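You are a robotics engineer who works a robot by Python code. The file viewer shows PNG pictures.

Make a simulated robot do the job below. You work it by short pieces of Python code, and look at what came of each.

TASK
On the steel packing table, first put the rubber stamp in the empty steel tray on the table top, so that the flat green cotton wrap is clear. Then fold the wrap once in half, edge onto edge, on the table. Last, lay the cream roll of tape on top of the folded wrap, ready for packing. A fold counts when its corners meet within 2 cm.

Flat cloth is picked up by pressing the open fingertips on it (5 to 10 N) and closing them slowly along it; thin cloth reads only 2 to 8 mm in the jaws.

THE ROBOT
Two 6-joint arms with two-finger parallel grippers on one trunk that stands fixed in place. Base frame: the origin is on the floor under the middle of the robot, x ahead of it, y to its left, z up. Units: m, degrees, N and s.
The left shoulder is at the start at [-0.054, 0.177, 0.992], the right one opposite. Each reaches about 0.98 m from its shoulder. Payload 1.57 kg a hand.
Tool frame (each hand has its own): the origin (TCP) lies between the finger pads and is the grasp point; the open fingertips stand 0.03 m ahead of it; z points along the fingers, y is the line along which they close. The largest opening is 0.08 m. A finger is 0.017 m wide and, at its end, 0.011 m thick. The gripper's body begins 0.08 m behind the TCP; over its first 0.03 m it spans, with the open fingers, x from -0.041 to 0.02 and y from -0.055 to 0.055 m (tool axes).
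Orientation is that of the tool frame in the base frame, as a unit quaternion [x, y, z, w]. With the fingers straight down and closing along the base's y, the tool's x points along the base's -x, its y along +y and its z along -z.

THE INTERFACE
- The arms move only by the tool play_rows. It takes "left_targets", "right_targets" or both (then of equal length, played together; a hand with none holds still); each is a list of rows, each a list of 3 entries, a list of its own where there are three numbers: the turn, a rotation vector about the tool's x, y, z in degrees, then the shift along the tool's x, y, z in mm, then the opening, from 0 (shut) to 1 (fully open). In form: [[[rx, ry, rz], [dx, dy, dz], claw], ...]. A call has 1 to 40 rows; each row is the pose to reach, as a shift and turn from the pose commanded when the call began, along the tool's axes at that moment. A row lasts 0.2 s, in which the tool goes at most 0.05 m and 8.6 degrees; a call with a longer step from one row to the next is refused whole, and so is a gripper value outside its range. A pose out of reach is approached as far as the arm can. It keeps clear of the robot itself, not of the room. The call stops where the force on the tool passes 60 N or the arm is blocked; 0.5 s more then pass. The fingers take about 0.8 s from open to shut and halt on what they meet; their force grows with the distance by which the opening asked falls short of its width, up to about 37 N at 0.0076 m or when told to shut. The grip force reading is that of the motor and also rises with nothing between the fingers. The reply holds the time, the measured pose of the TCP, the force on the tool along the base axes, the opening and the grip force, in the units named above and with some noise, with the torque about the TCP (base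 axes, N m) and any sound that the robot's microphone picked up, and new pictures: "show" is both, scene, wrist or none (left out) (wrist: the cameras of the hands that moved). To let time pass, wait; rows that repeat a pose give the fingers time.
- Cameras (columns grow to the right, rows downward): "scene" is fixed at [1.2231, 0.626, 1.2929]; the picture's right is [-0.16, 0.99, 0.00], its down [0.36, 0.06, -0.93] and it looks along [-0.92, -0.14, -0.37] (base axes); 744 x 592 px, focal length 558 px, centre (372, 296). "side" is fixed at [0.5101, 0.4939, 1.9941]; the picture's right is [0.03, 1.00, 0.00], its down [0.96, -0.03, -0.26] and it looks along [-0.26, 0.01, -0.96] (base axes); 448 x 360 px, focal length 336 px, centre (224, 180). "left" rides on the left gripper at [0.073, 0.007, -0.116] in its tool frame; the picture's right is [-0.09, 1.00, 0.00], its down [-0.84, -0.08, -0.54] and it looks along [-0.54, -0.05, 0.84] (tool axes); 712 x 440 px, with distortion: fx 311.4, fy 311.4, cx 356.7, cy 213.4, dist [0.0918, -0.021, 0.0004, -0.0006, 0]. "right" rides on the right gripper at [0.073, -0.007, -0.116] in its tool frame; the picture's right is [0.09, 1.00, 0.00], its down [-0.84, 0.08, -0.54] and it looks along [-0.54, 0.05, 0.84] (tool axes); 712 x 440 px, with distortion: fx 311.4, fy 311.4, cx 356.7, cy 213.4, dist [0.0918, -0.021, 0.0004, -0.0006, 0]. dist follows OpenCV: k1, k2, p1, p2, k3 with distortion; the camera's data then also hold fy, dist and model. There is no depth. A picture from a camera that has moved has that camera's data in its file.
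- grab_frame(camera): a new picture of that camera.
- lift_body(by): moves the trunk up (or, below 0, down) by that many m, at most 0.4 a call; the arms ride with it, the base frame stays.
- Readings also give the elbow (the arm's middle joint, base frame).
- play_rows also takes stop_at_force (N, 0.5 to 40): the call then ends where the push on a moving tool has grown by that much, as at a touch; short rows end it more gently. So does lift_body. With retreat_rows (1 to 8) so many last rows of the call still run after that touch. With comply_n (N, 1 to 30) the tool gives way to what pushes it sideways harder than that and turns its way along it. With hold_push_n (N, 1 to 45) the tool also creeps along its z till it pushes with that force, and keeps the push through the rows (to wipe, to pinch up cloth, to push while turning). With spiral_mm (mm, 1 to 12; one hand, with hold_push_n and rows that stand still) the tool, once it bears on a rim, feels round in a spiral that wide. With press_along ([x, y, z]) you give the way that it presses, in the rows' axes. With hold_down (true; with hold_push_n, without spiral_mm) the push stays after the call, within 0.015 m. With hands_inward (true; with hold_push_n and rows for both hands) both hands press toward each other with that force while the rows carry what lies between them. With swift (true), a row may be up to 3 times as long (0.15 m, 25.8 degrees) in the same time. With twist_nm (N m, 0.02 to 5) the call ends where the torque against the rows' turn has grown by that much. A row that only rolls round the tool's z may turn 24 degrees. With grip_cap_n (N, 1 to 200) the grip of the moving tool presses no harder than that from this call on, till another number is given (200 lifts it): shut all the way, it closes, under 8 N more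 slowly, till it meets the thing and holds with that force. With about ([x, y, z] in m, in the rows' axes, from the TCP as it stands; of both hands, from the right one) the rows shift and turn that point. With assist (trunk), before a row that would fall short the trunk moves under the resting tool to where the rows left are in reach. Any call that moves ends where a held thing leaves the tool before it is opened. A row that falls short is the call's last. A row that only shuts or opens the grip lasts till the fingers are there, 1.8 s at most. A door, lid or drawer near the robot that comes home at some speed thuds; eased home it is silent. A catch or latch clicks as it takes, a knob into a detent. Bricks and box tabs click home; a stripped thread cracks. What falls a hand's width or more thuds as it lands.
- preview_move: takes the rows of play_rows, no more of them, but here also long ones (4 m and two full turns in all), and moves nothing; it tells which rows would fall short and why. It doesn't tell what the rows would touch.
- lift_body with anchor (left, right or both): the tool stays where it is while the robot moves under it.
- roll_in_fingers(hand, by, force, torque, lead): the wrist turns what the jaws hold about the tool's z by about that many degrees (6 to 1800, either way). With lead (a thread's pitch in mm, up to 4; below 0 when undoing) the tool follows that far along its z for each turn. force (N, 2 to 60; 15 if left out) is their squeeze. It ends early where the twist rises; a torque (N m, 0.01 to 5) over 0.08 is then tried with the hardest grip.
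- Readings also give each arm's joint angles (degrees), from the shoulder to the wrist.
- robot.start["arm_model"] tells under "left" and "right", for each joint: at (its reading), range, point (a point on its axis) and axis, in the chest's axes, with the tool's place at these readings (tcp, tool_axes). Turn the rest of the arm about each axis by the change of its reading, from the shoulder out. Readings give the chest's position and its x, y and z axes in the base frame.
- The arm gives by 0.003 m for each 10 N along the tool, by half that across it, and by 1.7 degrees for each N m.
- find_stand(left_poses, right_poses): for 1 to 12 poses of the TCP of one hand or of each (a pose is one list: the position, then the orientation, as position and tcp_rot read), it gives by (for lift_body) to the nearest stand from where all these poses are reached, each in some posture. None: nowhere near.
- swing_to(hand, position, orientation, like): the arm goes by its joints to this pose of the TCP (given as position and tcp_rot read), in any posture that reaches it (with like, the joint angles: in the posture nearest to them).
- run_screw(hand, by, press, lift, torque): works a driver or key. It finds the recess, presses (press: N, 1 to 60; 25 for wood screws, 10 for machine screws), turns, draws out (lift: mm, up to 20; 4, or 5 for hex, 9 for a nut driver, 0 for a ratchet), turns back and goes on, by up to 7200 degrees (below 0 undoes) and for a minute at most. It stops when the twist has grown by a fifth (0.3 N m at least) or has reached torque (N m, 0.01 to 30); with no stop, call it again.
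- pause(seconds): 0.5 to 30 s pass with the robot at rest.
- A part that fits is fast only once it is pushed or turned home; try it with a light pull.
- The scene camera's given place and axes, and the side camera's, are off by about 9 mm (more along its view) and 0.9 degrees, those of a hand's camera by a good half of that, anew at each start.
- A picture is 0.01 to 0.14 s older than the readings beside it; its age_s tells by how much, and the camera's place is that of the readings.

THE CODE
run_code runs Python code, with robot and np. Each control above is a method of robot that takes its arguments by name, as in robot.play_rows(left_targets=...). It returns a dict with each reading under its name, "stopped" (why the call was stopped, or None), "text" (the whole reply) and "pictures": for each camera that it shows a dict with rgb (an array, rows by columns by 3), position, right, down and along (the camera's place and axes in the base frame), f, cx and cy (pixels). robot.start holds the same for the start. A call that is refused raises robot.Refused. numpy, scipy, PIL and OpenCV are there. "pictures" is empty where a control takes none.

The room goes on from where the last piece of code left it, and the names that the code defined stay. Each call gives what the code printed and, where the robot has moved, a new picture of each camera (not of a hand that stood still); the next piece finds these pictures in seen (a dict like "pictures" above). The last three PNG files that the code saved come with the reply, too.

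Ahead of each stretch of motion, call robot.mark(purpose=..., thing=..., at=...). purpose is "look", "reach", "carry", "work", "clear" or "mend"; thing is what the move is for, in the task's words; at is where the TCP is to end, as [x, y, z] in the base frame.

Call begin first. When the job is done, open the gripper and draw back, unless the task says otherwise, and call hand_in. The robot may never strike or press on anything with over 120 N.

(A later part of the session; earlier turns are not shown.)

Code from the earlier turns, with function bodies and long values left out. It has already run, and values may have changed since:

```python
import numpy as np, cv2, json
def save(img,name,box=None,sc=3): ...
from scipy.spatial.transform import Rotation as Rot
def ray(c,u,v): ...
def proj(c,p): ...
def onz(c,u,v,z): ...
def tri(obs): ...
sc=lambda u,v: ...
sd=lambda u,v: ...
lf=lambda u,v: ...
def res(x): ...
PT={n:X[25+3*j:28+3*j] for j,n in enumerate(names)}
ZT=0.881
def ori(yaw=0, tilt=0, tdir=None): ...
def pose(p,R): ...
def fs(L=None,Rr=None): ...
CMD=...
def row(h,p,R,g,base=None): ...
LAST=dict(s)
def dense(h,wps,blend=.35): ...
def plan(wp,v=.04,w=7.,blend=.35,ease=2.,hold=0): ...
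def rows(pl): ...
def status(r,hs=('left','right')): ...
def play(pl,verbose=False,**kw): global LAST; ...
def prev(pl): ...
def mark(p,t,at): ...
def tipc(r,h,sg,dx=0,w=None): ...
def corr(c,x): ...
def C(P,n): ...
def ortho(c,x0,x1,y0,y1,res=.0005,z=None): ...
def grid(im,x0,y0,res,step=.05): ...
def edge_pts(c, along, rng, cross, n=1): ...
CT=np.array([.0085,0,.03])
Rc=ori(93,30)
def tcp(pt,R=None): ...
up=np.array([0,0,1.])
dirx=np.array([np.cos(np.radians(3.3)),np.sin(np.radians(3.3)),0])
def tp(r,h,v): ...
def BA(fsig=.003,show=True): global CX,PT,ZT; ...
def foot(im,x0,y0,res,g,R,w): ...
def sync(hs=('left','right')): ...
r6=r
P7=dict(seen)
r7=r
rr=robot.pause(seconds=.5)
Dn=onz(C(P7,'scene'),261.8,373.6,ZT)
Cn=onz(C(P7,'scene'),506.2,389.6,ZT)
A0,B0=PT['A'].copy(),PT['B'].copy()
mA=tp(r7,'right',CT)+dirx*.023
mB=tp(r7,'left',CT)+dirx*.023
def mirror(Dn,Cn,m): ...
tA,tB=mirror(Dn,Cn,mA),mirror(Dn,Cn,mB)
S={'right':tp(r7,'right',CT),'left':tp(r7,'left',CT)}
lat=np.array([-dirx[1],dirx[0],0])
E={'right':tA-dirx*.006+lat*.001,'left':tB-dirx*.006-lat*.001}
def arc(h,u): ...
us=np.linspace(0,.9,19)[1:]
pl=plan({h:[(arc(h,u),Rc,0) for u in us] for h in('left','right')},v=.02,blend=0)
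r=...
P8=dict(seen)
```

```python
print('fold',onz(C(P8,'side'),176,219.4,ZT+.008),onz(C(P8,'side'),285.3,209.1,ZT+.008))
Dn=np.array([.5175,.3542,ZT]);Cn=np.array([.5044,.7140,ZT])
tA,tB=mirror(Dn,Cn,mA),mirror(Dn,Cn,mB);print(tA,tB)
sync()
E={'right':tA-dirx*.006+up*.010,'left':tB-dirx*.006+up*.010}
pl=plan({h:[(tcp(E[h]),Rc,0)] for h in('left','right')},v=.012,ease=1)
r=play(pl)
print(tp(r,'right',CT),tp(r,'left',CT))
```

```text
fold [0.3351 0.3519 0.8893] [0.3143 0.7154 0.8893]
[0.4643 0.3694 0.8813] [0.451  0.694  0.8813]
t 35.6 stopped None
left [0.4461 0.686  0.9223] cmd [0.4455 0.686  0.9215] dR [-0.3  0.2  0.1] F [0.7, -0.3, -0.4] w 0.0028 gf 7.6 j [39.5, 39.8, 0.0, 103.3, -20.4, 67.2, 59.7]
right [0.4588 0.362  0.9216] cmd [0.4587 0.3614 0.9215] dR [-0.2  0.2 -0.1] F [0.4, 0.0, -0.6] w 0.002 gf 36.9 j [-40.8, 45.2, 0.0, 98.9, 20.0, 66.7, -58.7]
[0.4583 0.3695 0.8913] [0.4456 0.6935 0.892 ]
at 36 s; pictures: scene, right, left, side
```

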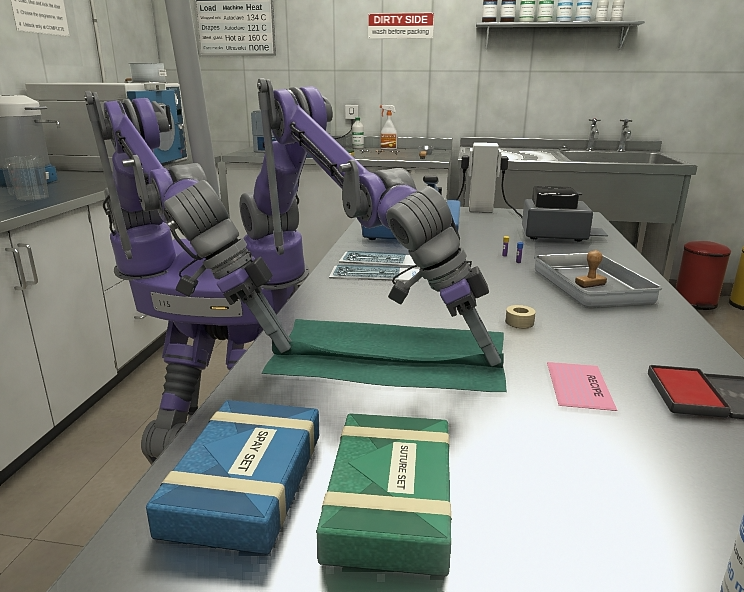

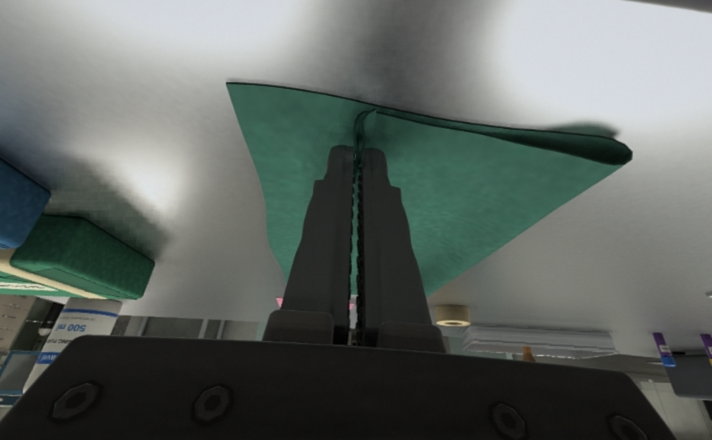

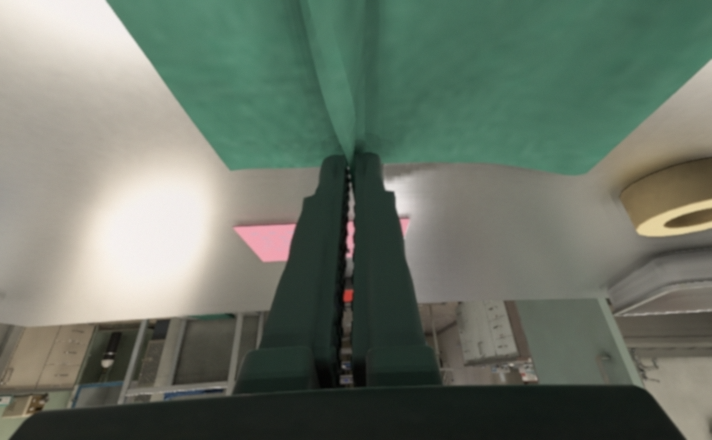

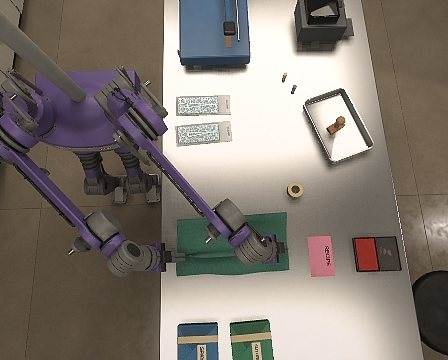

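```python
P9=dict(seen);r9=r
save(P9['right']['rgb'],'a.png',(200,50,660,220),3)
save(P9['scene']['rgb'],'b.png',(250,290,530,400),5)
print('D',onz(C(P9,'right'),226,83,ZT),'C',onz(C(P9,'left'),230,170,ZT))
print('fold',onz(C(P9,'right'),633,154,ZT+.007),onz(C(P9,'left'),585,174,ZT+.010))
```

```text
D [0.5155 0.3544 0.8813] C [0.5092 0.7111 0.8813]
fold [0.3376 0.3563 0.8883] [0.3283 0.7175 0.8913]
at 36 s; pictures: a.png, b.png
```

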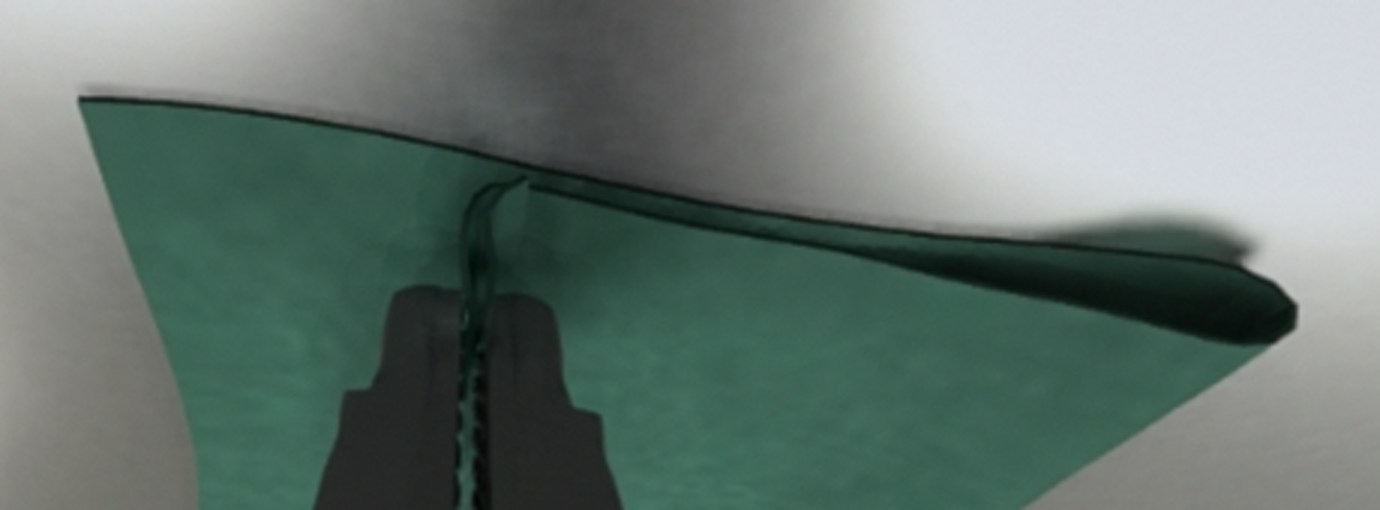

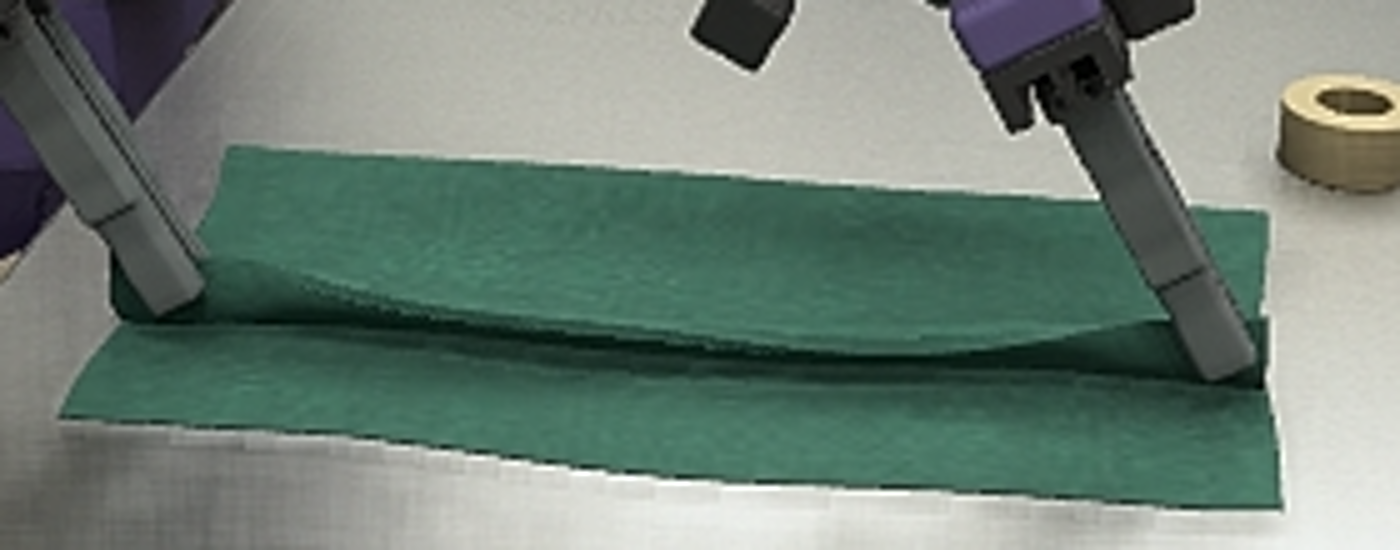

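```python
sync()
adj={'left':dirx*.007+up*.001,'right':dirx*.003+up*.002}
pl={}
for h in('left','right'):
    p=CMD[h][0]+adj[h]
    pl[h]=[(p,Rc,0),(p,Rc,.4)]+[(p+dirx*.026*k+up*.004*k,Rc,.4+.6*min(1,k*1.5)) for k in(.25,.5,.75,1)]
mark('clear','green cotton wrap',pl['left'][-1][0])
r=play(pl)
```

```text
t 37.5 stopped None
left [0.4786 0.6871 0.9253] cmd [0.479  0.6879 0.9273] dR [-0.3  0.2  0.1] F [0.0, 0.4, 0.4] w 0.08 gf 0.0 j [37.9, 44.6, 0.0, 98.0, -21.1, 67.8, 61.3]
right [0.4878 0.3625 0.9301] cmd [0.4878 0.3637 0.9276] dR [-0.3  0.3 -0.2] F [0.8, 0.2, 0.3] w 0.0799 gf 0.0 j [-39.4, 49.8, 0.0, 92.9, 20.5, 67.3, -60.2]
at 38 s; pictures: scene, right, left, side
```

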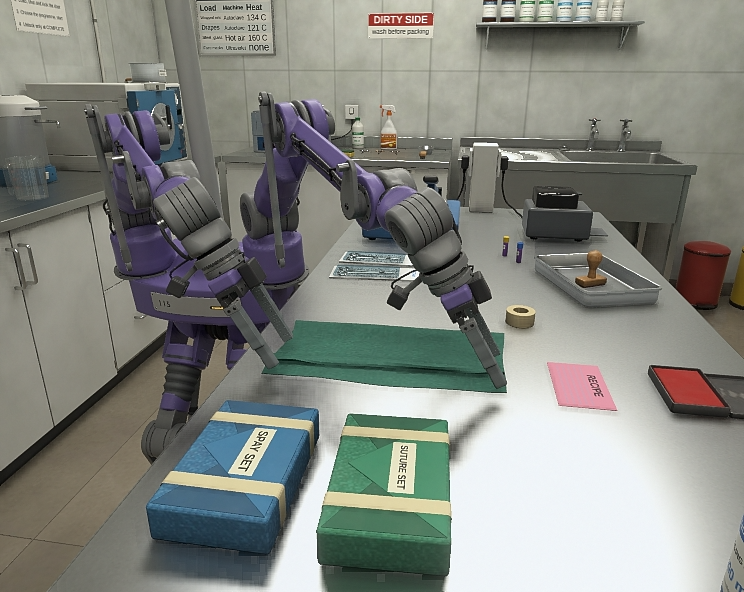

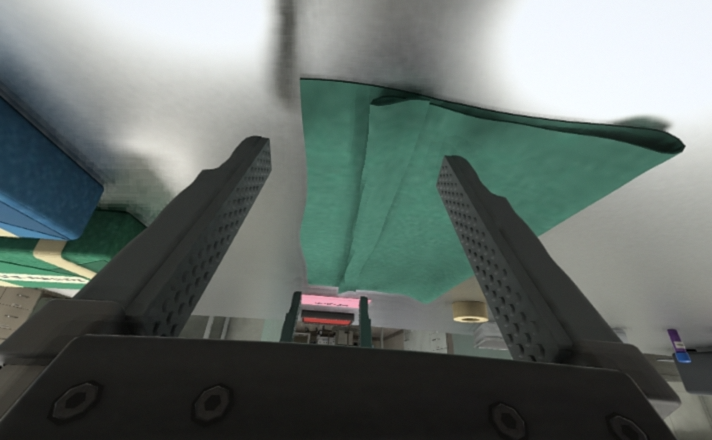

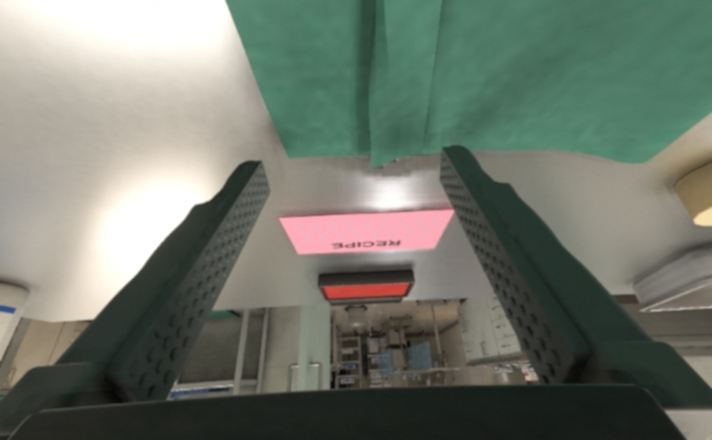

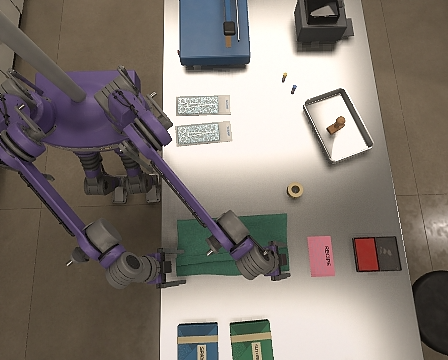

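```python
P10=dict(seen);r10=r
P10['right']=robot.grab_frame(camera='right')['pictures']['right']
P10['left']=robot.grab_frame(camera='left')['pictures']['left']
save(P10['right']['rgb'],'a.png',(280,60,500,200),6)
save(P10['left']['rgb'],'b.png',(260,0,480,190),6)
save(P10['scene']['rgb'],'c.png',(250,300,530,400),5)
```

```text
at 38 s; pictures: a.png, b.png, c.png
```

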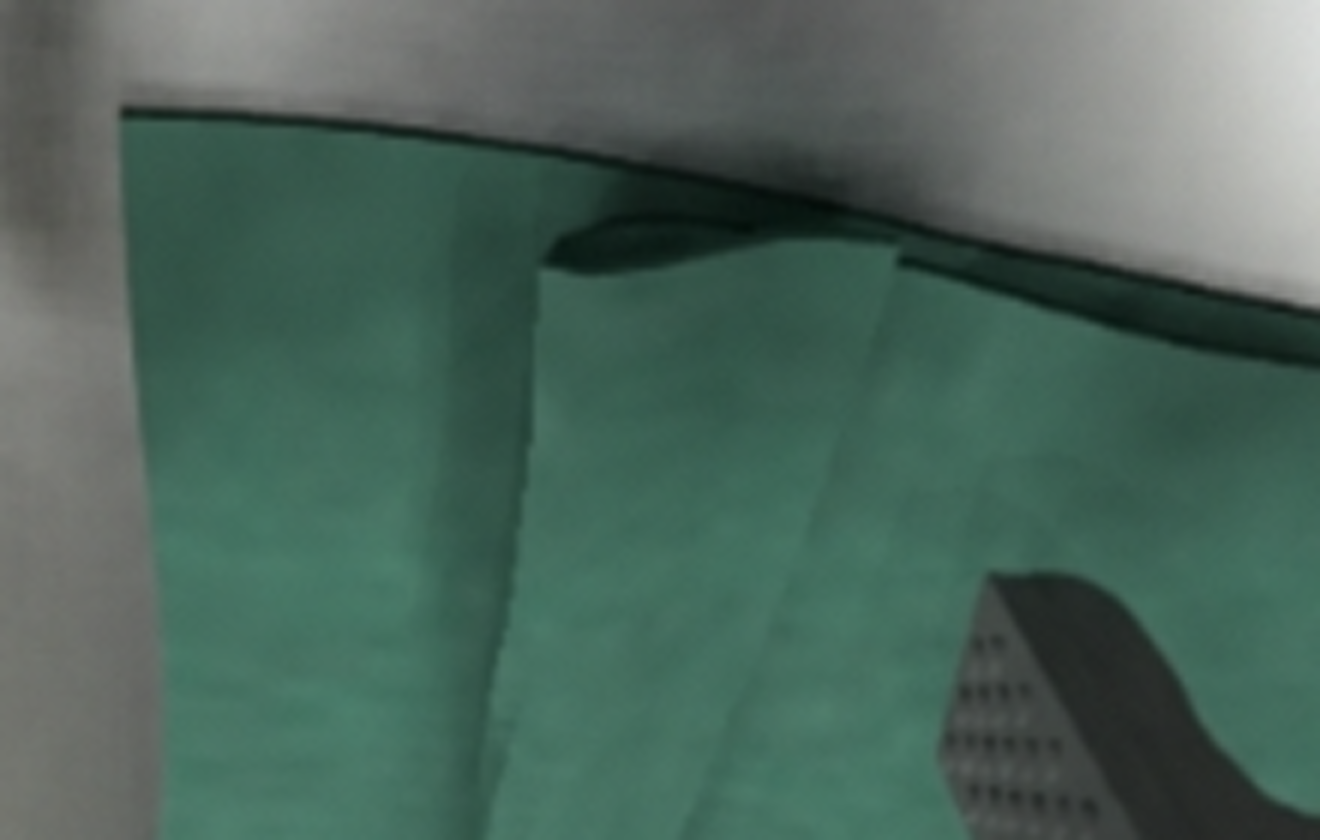

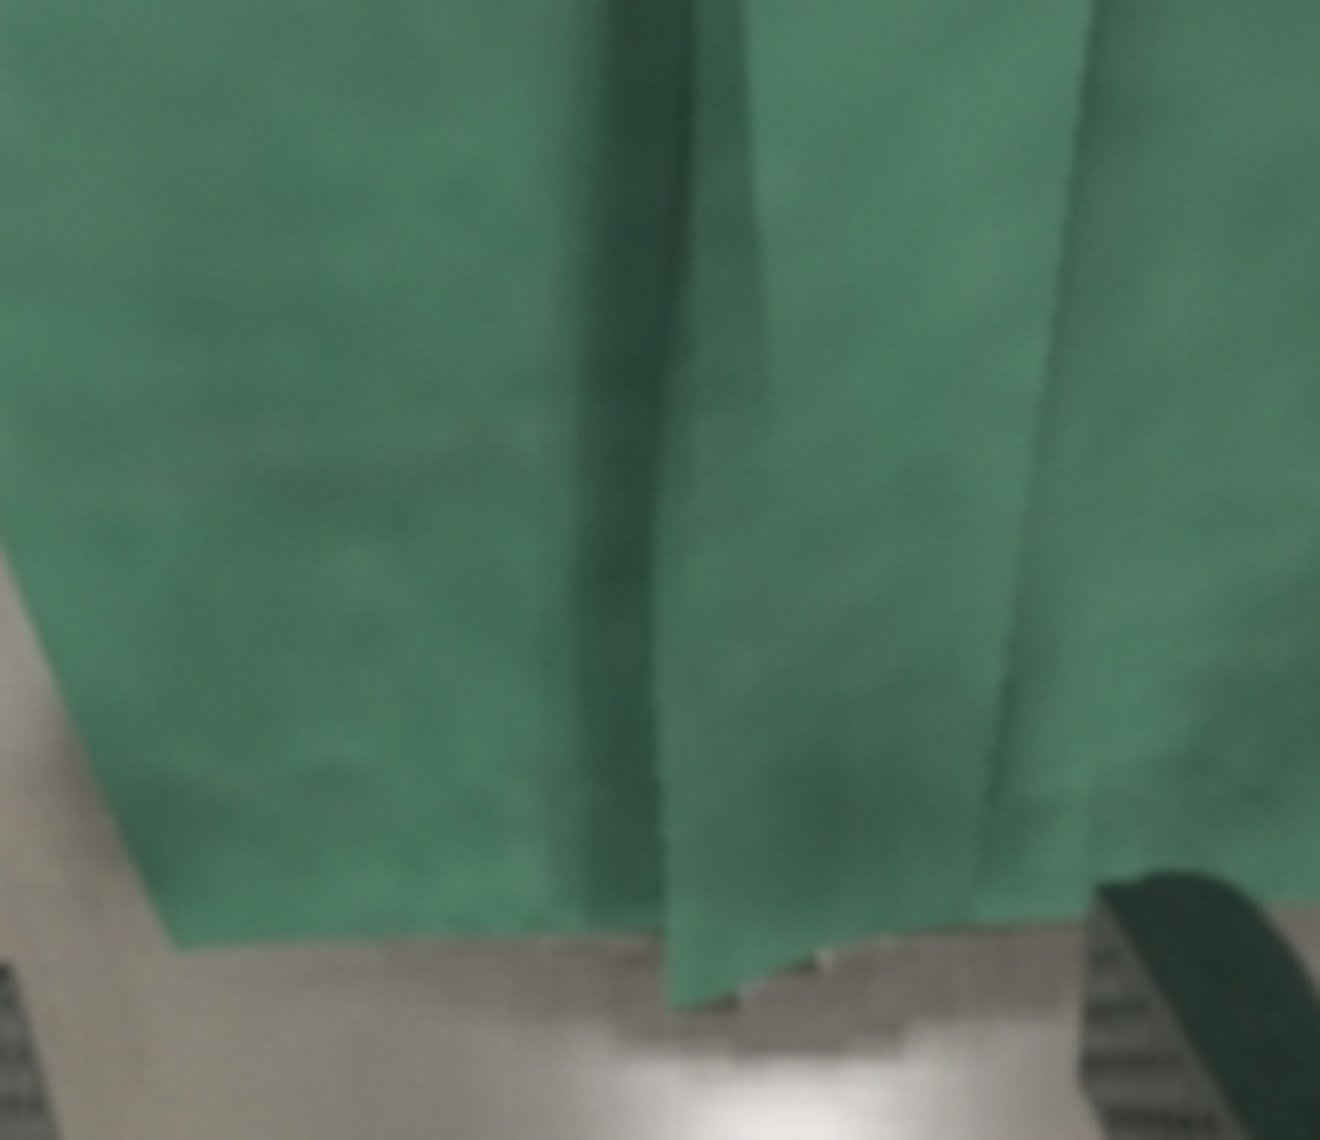

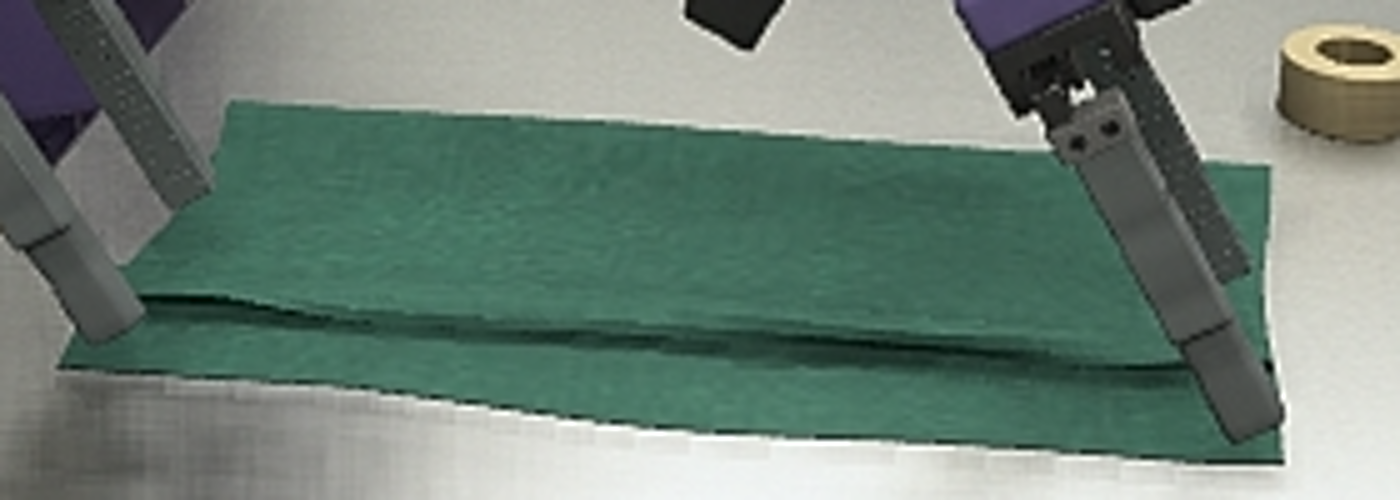

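```python
def enh(im):
    g=im.astype('f4');m=cv2.GaussianBlur(g,(0,0),40);return np.clip((g-m)*3+m*1.1,0,255).astype('u1')
def two(P,z,name='a.png',x0=.40,x1=.54,e=True):
    a=ortho(C(P,'right'),x0,x1,.34,.46,.0002,z);b=ortho(C(P,'left'),x0,x1,.62,.74,.0002,z)
    if e: a,b=enh(a),enh(b)
    a=grid(a,x0,.34,.0002,.02);b=grid(b,x0,.62,.0002,.02)
    save(np.hstack([a,b]),name,sc=1)
two(P10,ZT+.003)
for h in('left','right'):
    for q in (r6,r7,r10): print(h,Rot.from_quat(q[h+'_tcp_rot']).apply([0,1,0]),q[h+'_torque'],q[h+'_contact_force'])
```

```text
left [-0.9987 -0.0504  0.0026] [0.05, 0.06, 0.01] [0.5, 1.2, 5.3]
left [-0.9984 -0.0562 -0.0034] [0.06, 0.07, 0.04] [-1.6, 0.1, 7.5]
left [-0.9986 -0.0525  0.0051] [0.0, -0.01, -0.01] [0.0, 0.4, 0.4]
right [-0.9987 -0.0515  0.0008] [0.08, 0.06, -0.01] [0.5, 1.5, 9.1]
right [-0.9988 -0.0487  0.0014] [0.0, -0.04, 0.01] [1.0, -1.1, 7.4]
right [-0.9983 -0.0576  0.0023] [0.01, 0.01, -0.01] [0.8, 0.2, 0.3]
at 38 s; pictures: a.png
```

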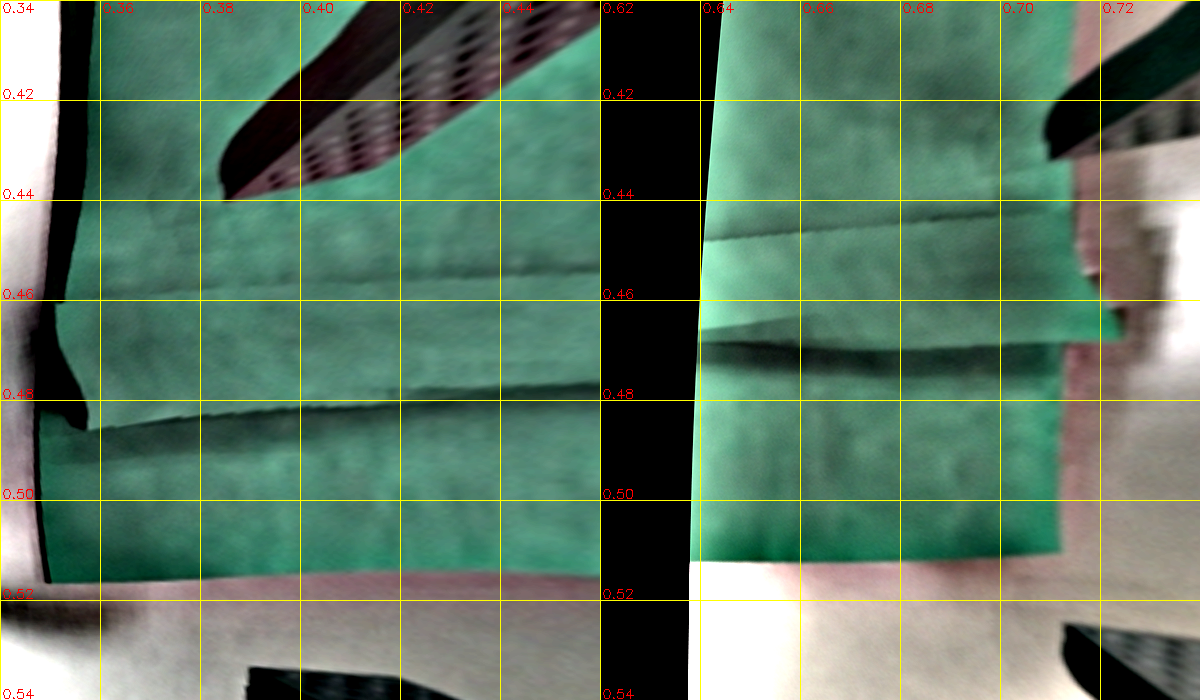

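```python
def syncR(hs=('left','right')):
    for h in hs: CMD[h]=(np.array(LAST[h+'_position']),Rot.from_quat(LAST[h+'_tcp_rot']))
def Rtilt(deg,R=None): return Rot.from_rotvec(-lat*np.radians(deg))*(R or Rc)
syncR()
W0=.022
R1=Rtilt(1.4)
G={'right':np.array([.458-.003-W0/2,.376,ZT]),'left':np.array([.443-.003-W0/2,.690,ZT])}
mark('mend','green cotton wrap',tcp(G['left']+up*.002,R1))
pl=plan({h:[(tcp(G[h]+up*.017,R1),R1,W0/.08),(tcp(G[h]+up*.006,R1),R1,W0/.08)] for h in G},v=.014,ease=1,blend=.25,hold=1)
r=play(pl,show='none')
print({h:tp(r,h,CT)-G[h] for h in G})
pl={h:[(CMD[h][0],CMD[h][1],W0/.08)]*6 for h in G}
r=play(pl,hold_push_n=5,press_along=R1.inv().apply([0,0,-1]).tolist())
def cop(n=3):
    T={h:[] for h in('left','right')};F={h:[] for h in T}
    for i in range(n):
        q=robot.pause(seconds=.5)
        for h in T: T[h].append(q[h+'_torque']);F[h].append(q[h+'_mean force'])
    for h in T:
        t=np.mean(T[h],0);f=np.mean(F[h],0)
        print(h,'F',f,'T',t,'cop mm',1000*(-.030*(f@dirx)-t@lat)/f[2],'slope',Rot.from_quat(q[h+'_tcp_rot']).apply([0,-1,0])[2],'tip',tp(q,h,CT))
def cop1(q):
    for h in('left','right'):
        t=np.array(q[h+'_torque']);f=np.array(q[h+'_contact_force'])
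        print(h,'F',f,'T',t,'cop mm',round(1000*(-.030*(f@dirx)-t@lat)/f[2],1),'slope',round(Rot.from_quat(q[h+'_tcp_rot']).apply([0,-1,0])[2],4),'tip',tp(q,h,CT))
cop1(r)
```

```text
t 39.2 stopped None
right [0.4442 0.3681 0.9142] cmd [0.4437 0.3683 0.9175] dR [ 0.1  0.  -0.1] F [0.3, -0.7, 0.1] w 0.0216 gf 0.0 j [-42.3, 43.4, 0.0, 102.2, 18.7, 64.9, -57.6]
left [0.4287 0.6833 0.918 ] cmd [0.4287 0.6823 0.9175] dR [ 0.1 -0.1  0.2] F [-0.6, -0.9, -0.3] w 0.0222 gf 0.0 j [40.5, 36.9, 0.0, 106.6, -19.4, 65.4, 59.1]
{'right': array([ 0.0006, -0.0002,  0.0027]), 'left': array([0.0001, 0.001 , 0.0065])}
t 40.7 stopped None
right [0.4418 0.3677 0.9132] cmd [0.4418 0.3677 0.9132] dR [0. 0. 0.] F [0.8, 0.9, 4.9] w 0.0216 gf 0.0 j [-42.3, 43.5, 0.0, 102.7, 18.8, 64.8, -57.7]
left [0.4289 0.6823 0.9122] cmd [0.4289 0.6823 0.9122] dR [0. 0. 0.] F [0.9, 0.4, 4.9] w 0.0222 gf 0.0 j [40.4, 37.3, 0.0, 107.6, -19.6, 65.4, 59.3]
left F [0.9 0.4 4.9] T [0.06 0.   0.  ] cop mm -4.9 slope 0.0239 tip [0.4292 0.69   0.882 ]
right F [0.8 0.9 4.9] T [0.02 0.   0.02] cop mm -5.0 slope 0.026 tip [0.4422 0.3754 0.883 ]
at 41 s; pictures: scene, right, left, side
```

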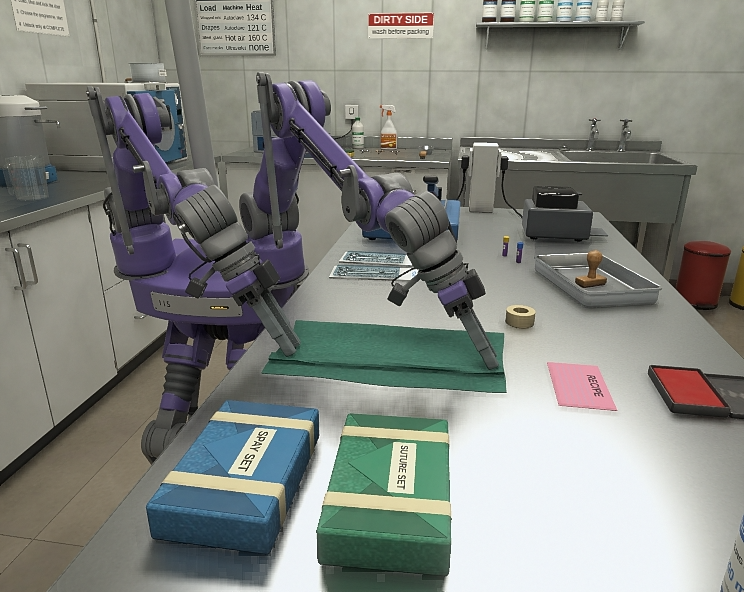

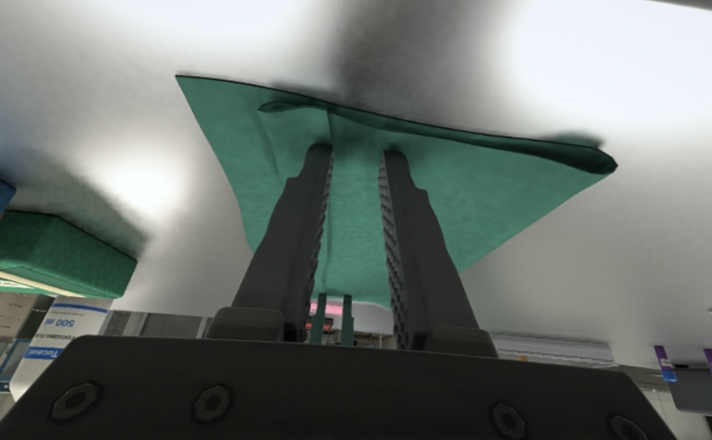

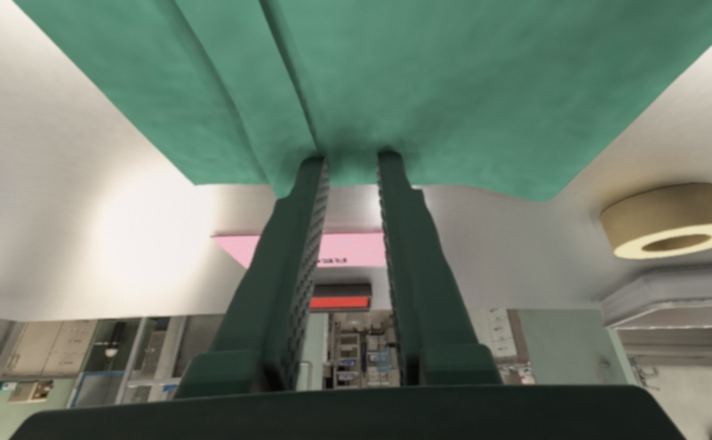

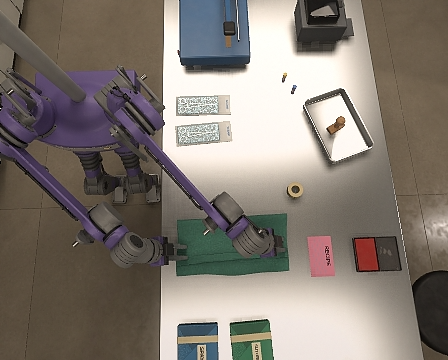

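```python
P11=dict(seen);r11=r
def stroke(hs,w0,w1,n,dh=.0007,extra=0,F=5):
    pl={}
    for h in hs:
        p,R=CMD[h];sl=np.degrees(np.arcsin(R.apply([0,-1,0])[2]));L=[]
        for k in np.arange(1,n+1)/n:
            w=w0+(w1-w0)*k
            L.append((p+dirx*((w-w0)/2+extra*k),Rtilt(np.degrees(dh/(w+.007))-sl,R),w/.08))
        pl[h]=L
    r=play(pl,hold_push_n=F,press_along=R1.inv().apply([0,0,-1]).tolist());cop1(r);return r
r=stroke(('left','right'),.022,.046,6)
P12=r['pictures']
```

```text
t 42.2 stopped None
left [0.4408 0.6834 0.9126] cmd [0.4408 0.6834 0.9126] dR [0. 0. 0.] F [-1.0, 0.6, 3.5] w 0.0465 gf 0.0 j [39.7, 39.1, 0.0, 105.9, -20.1, 66.3, 59.9]
right [0.4543 0.3676 0.9127] cmd [0.4543 0.3676 0.9127] dR [0. 0. 0.] F [-0.5, -0.1, 4.1] w 0.0462 gf 0.0 j [-41.5, 45.3, 0.0, 101.0, 19.4, 65.4, -58.1]
left F [-1.   0.6  3.5] T [0.04 0.04 0.01] cop mm -2.5 slope 0.0122 tip [0.4408 0.6911 0.8824]
right F [-0.5 -0.1  4.1] T [0.06 0.09 0.01] cop mm -17.4 slope 0.0163 tip [0.4544 0.3753 0.8825]
at 42 s; pictures: scene, right, left, side
```

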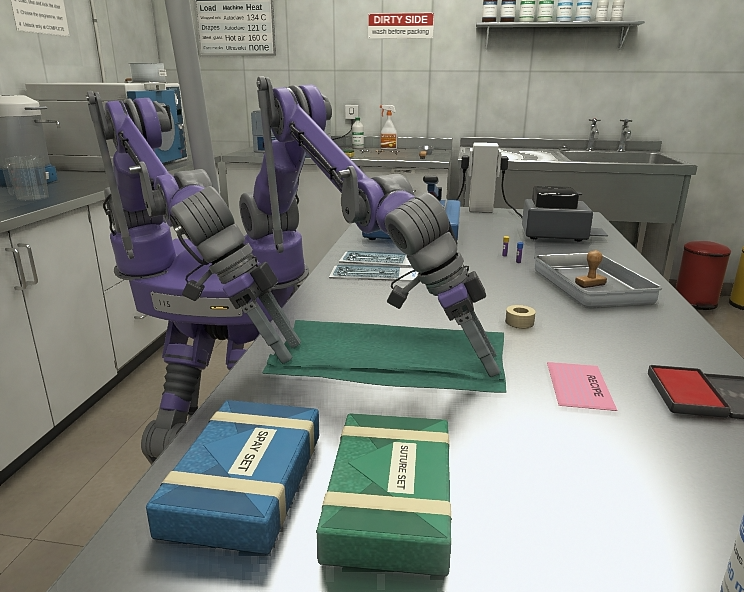

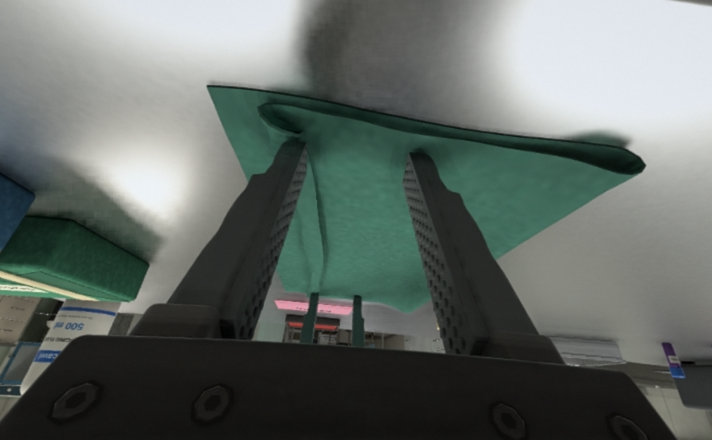

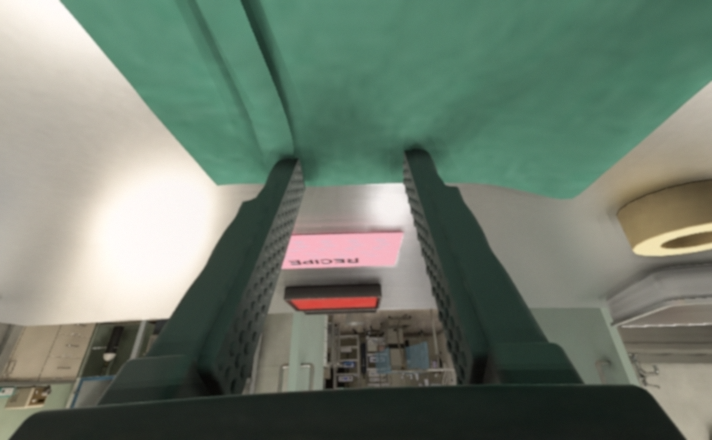

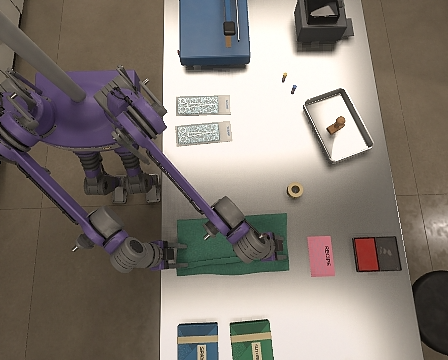

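```python
P12=dict(seen);r12=r
save(P12['right']['rgb'],'a.png',(190,70,390,310),5)
save(P12['left']['rgb'],'b.png',(150,0,370,210),5)
save(P12['scene']['rgb'],'c.png',(250,300,530,400),5)
```

```text
at 42 s; pictures: a.png, b.png, c.png
```

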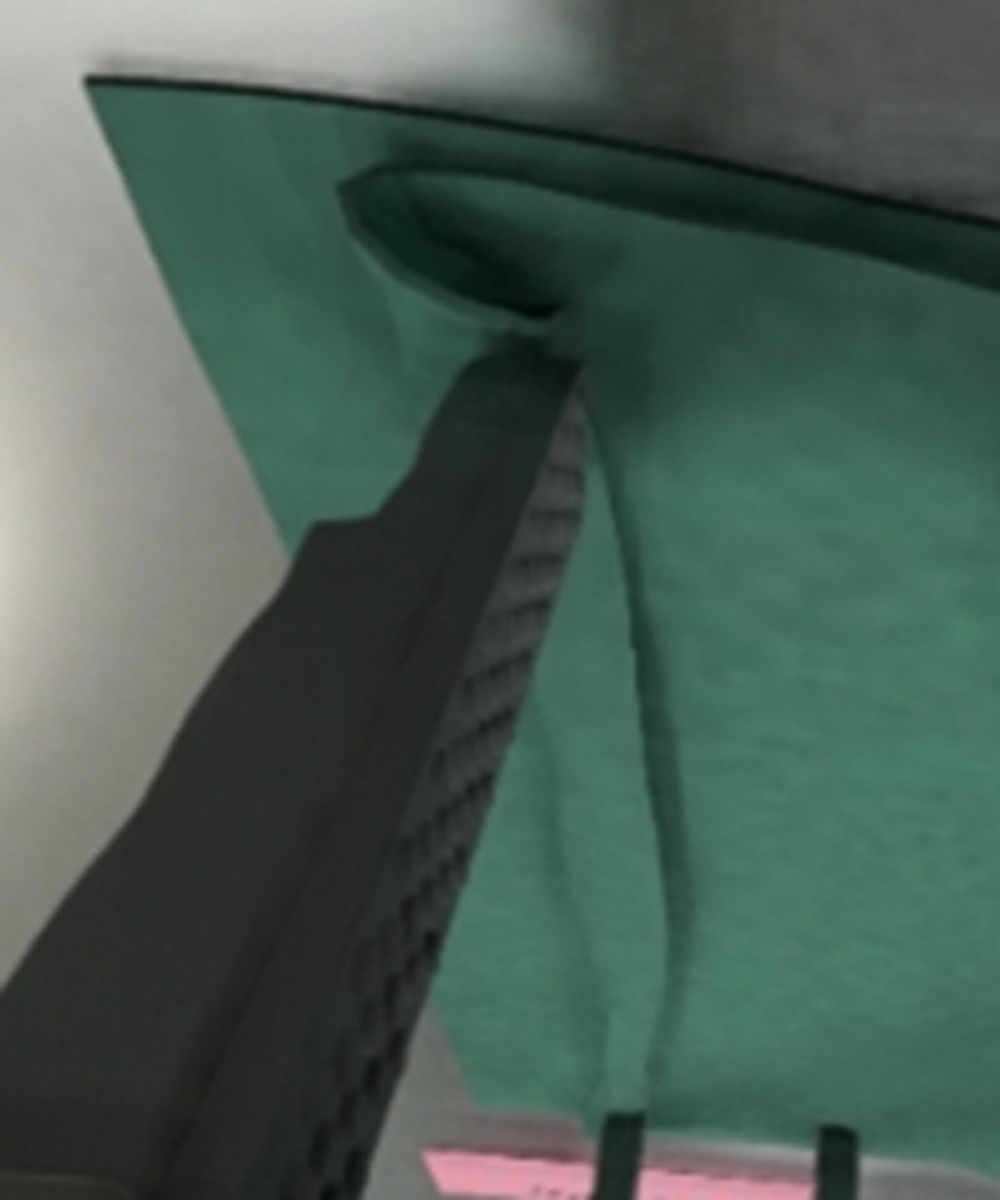

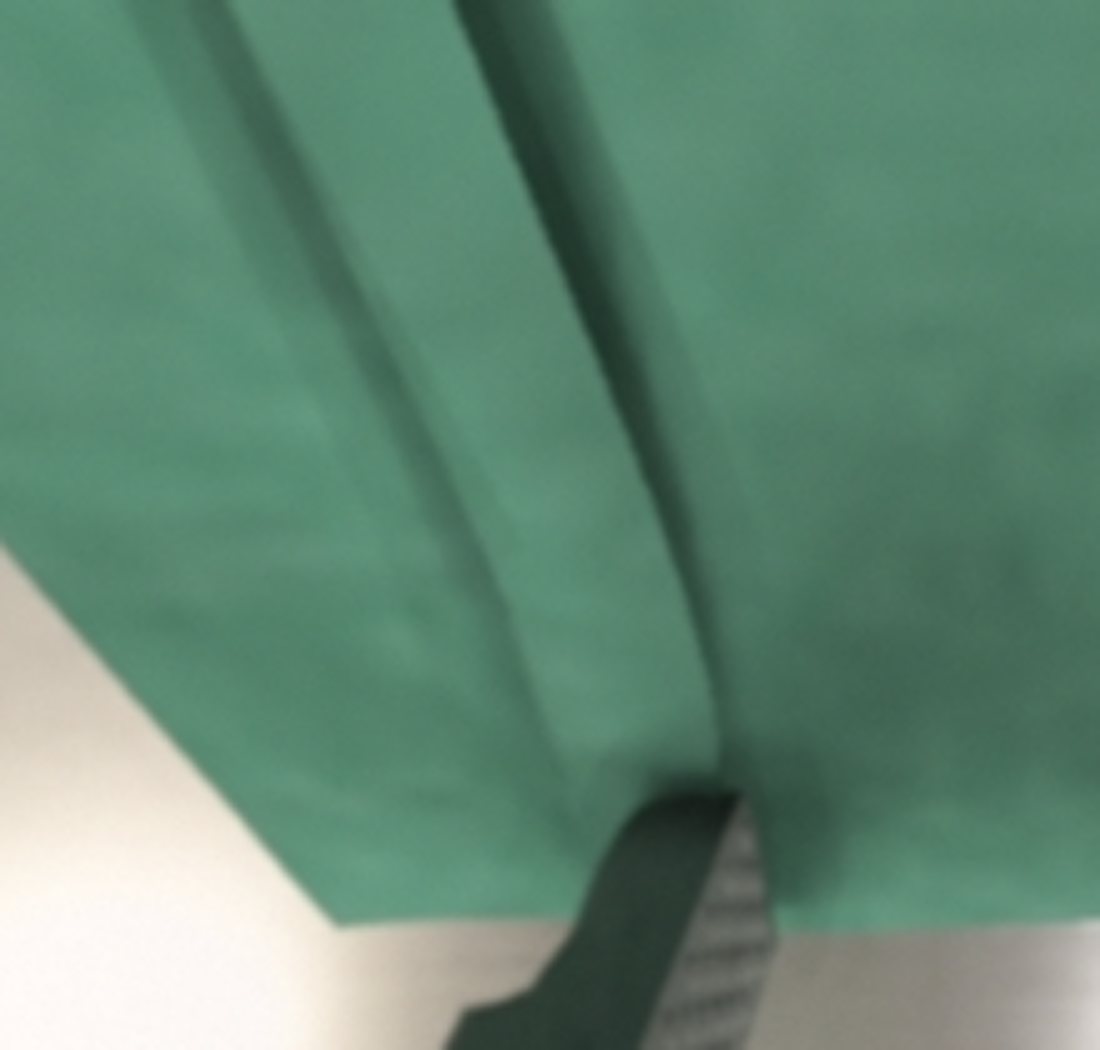

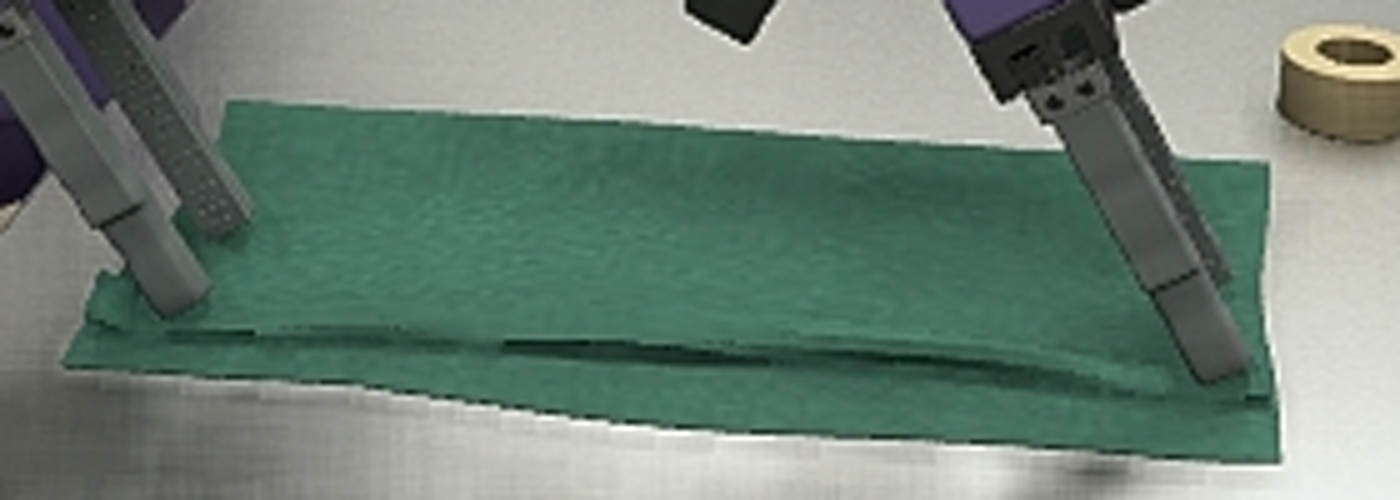

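```python
r=stroke(('left','right'),.046,.080,9,dh=.0006,extra=.002)
```

```text
t 44.5 stopped None
left [0.4609 0.6847 0.9129] cmd [0.4609 0.6847 0.9129] dR [0. 0. 0.] F [-2.2, -1.2, 5.8] w 0.08 gf 0.0 j [38.6, 42.1, 0.0, 103.2, -20.7, 67.0, 61.0]
right [0.4725 0.3681 0.9131] cmd [0.4725 0.3681 0.9131] dR [0. 0. 0.] F [-1.0, 0.1, 4.4] w 0.0796 gf 0.0 j [-40.4, 48.7, 0.0, 97.8, 20.3, 66.1, -59.2]
left F [-2.2 -1.2  5.8] T [0.01 0.29 0.03] cop mm -38.1 slope 0.0057 tip [0.4607 0.6923 0.8827]
right F [-1.   0.1  4.4] T [ 0.07  0.11 -0.01] cop mm -17.3 slope 0.0075 tip [0.4723 0.3759 0.8829]
at 45 s; pictures: scene, right, left, side
```

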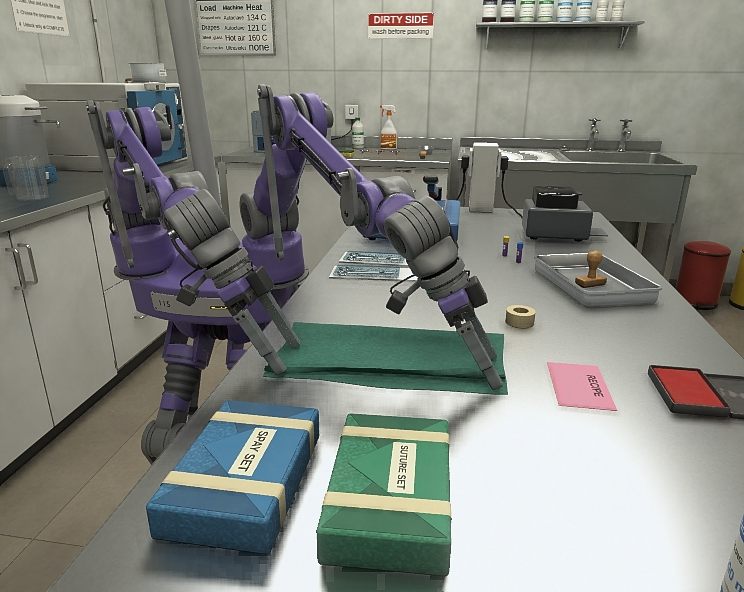

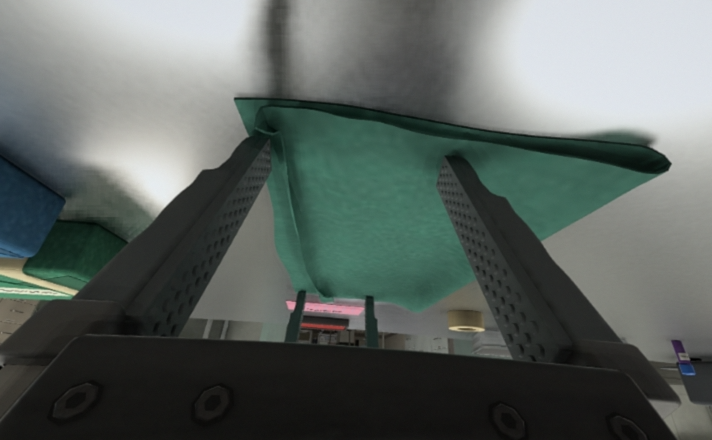

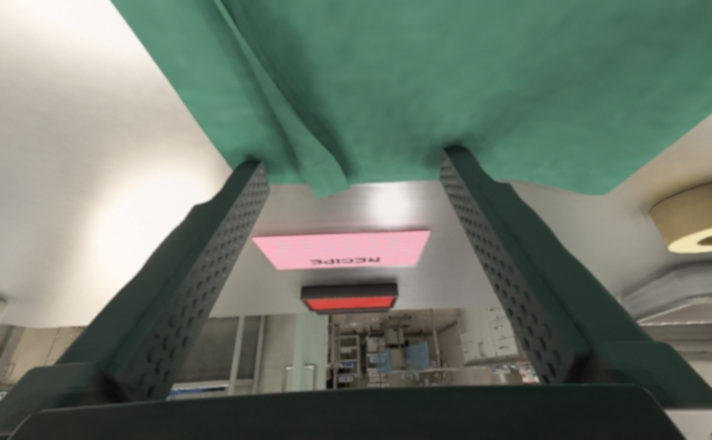

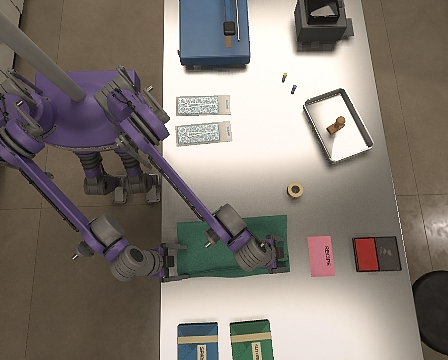

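```python
P13=dict(seen);r13=r
save(P13['right']['rgb'],'a.png',(210,80,390,320),5)
save(P13['left']['rgb'],'b.png',(180,0,400,220),5)
save(P13['scene']['rgb'],'c.png',(250,310,530,410),5)
```

```text
at 45 s; pictures: a.png, b.png, c.png
```

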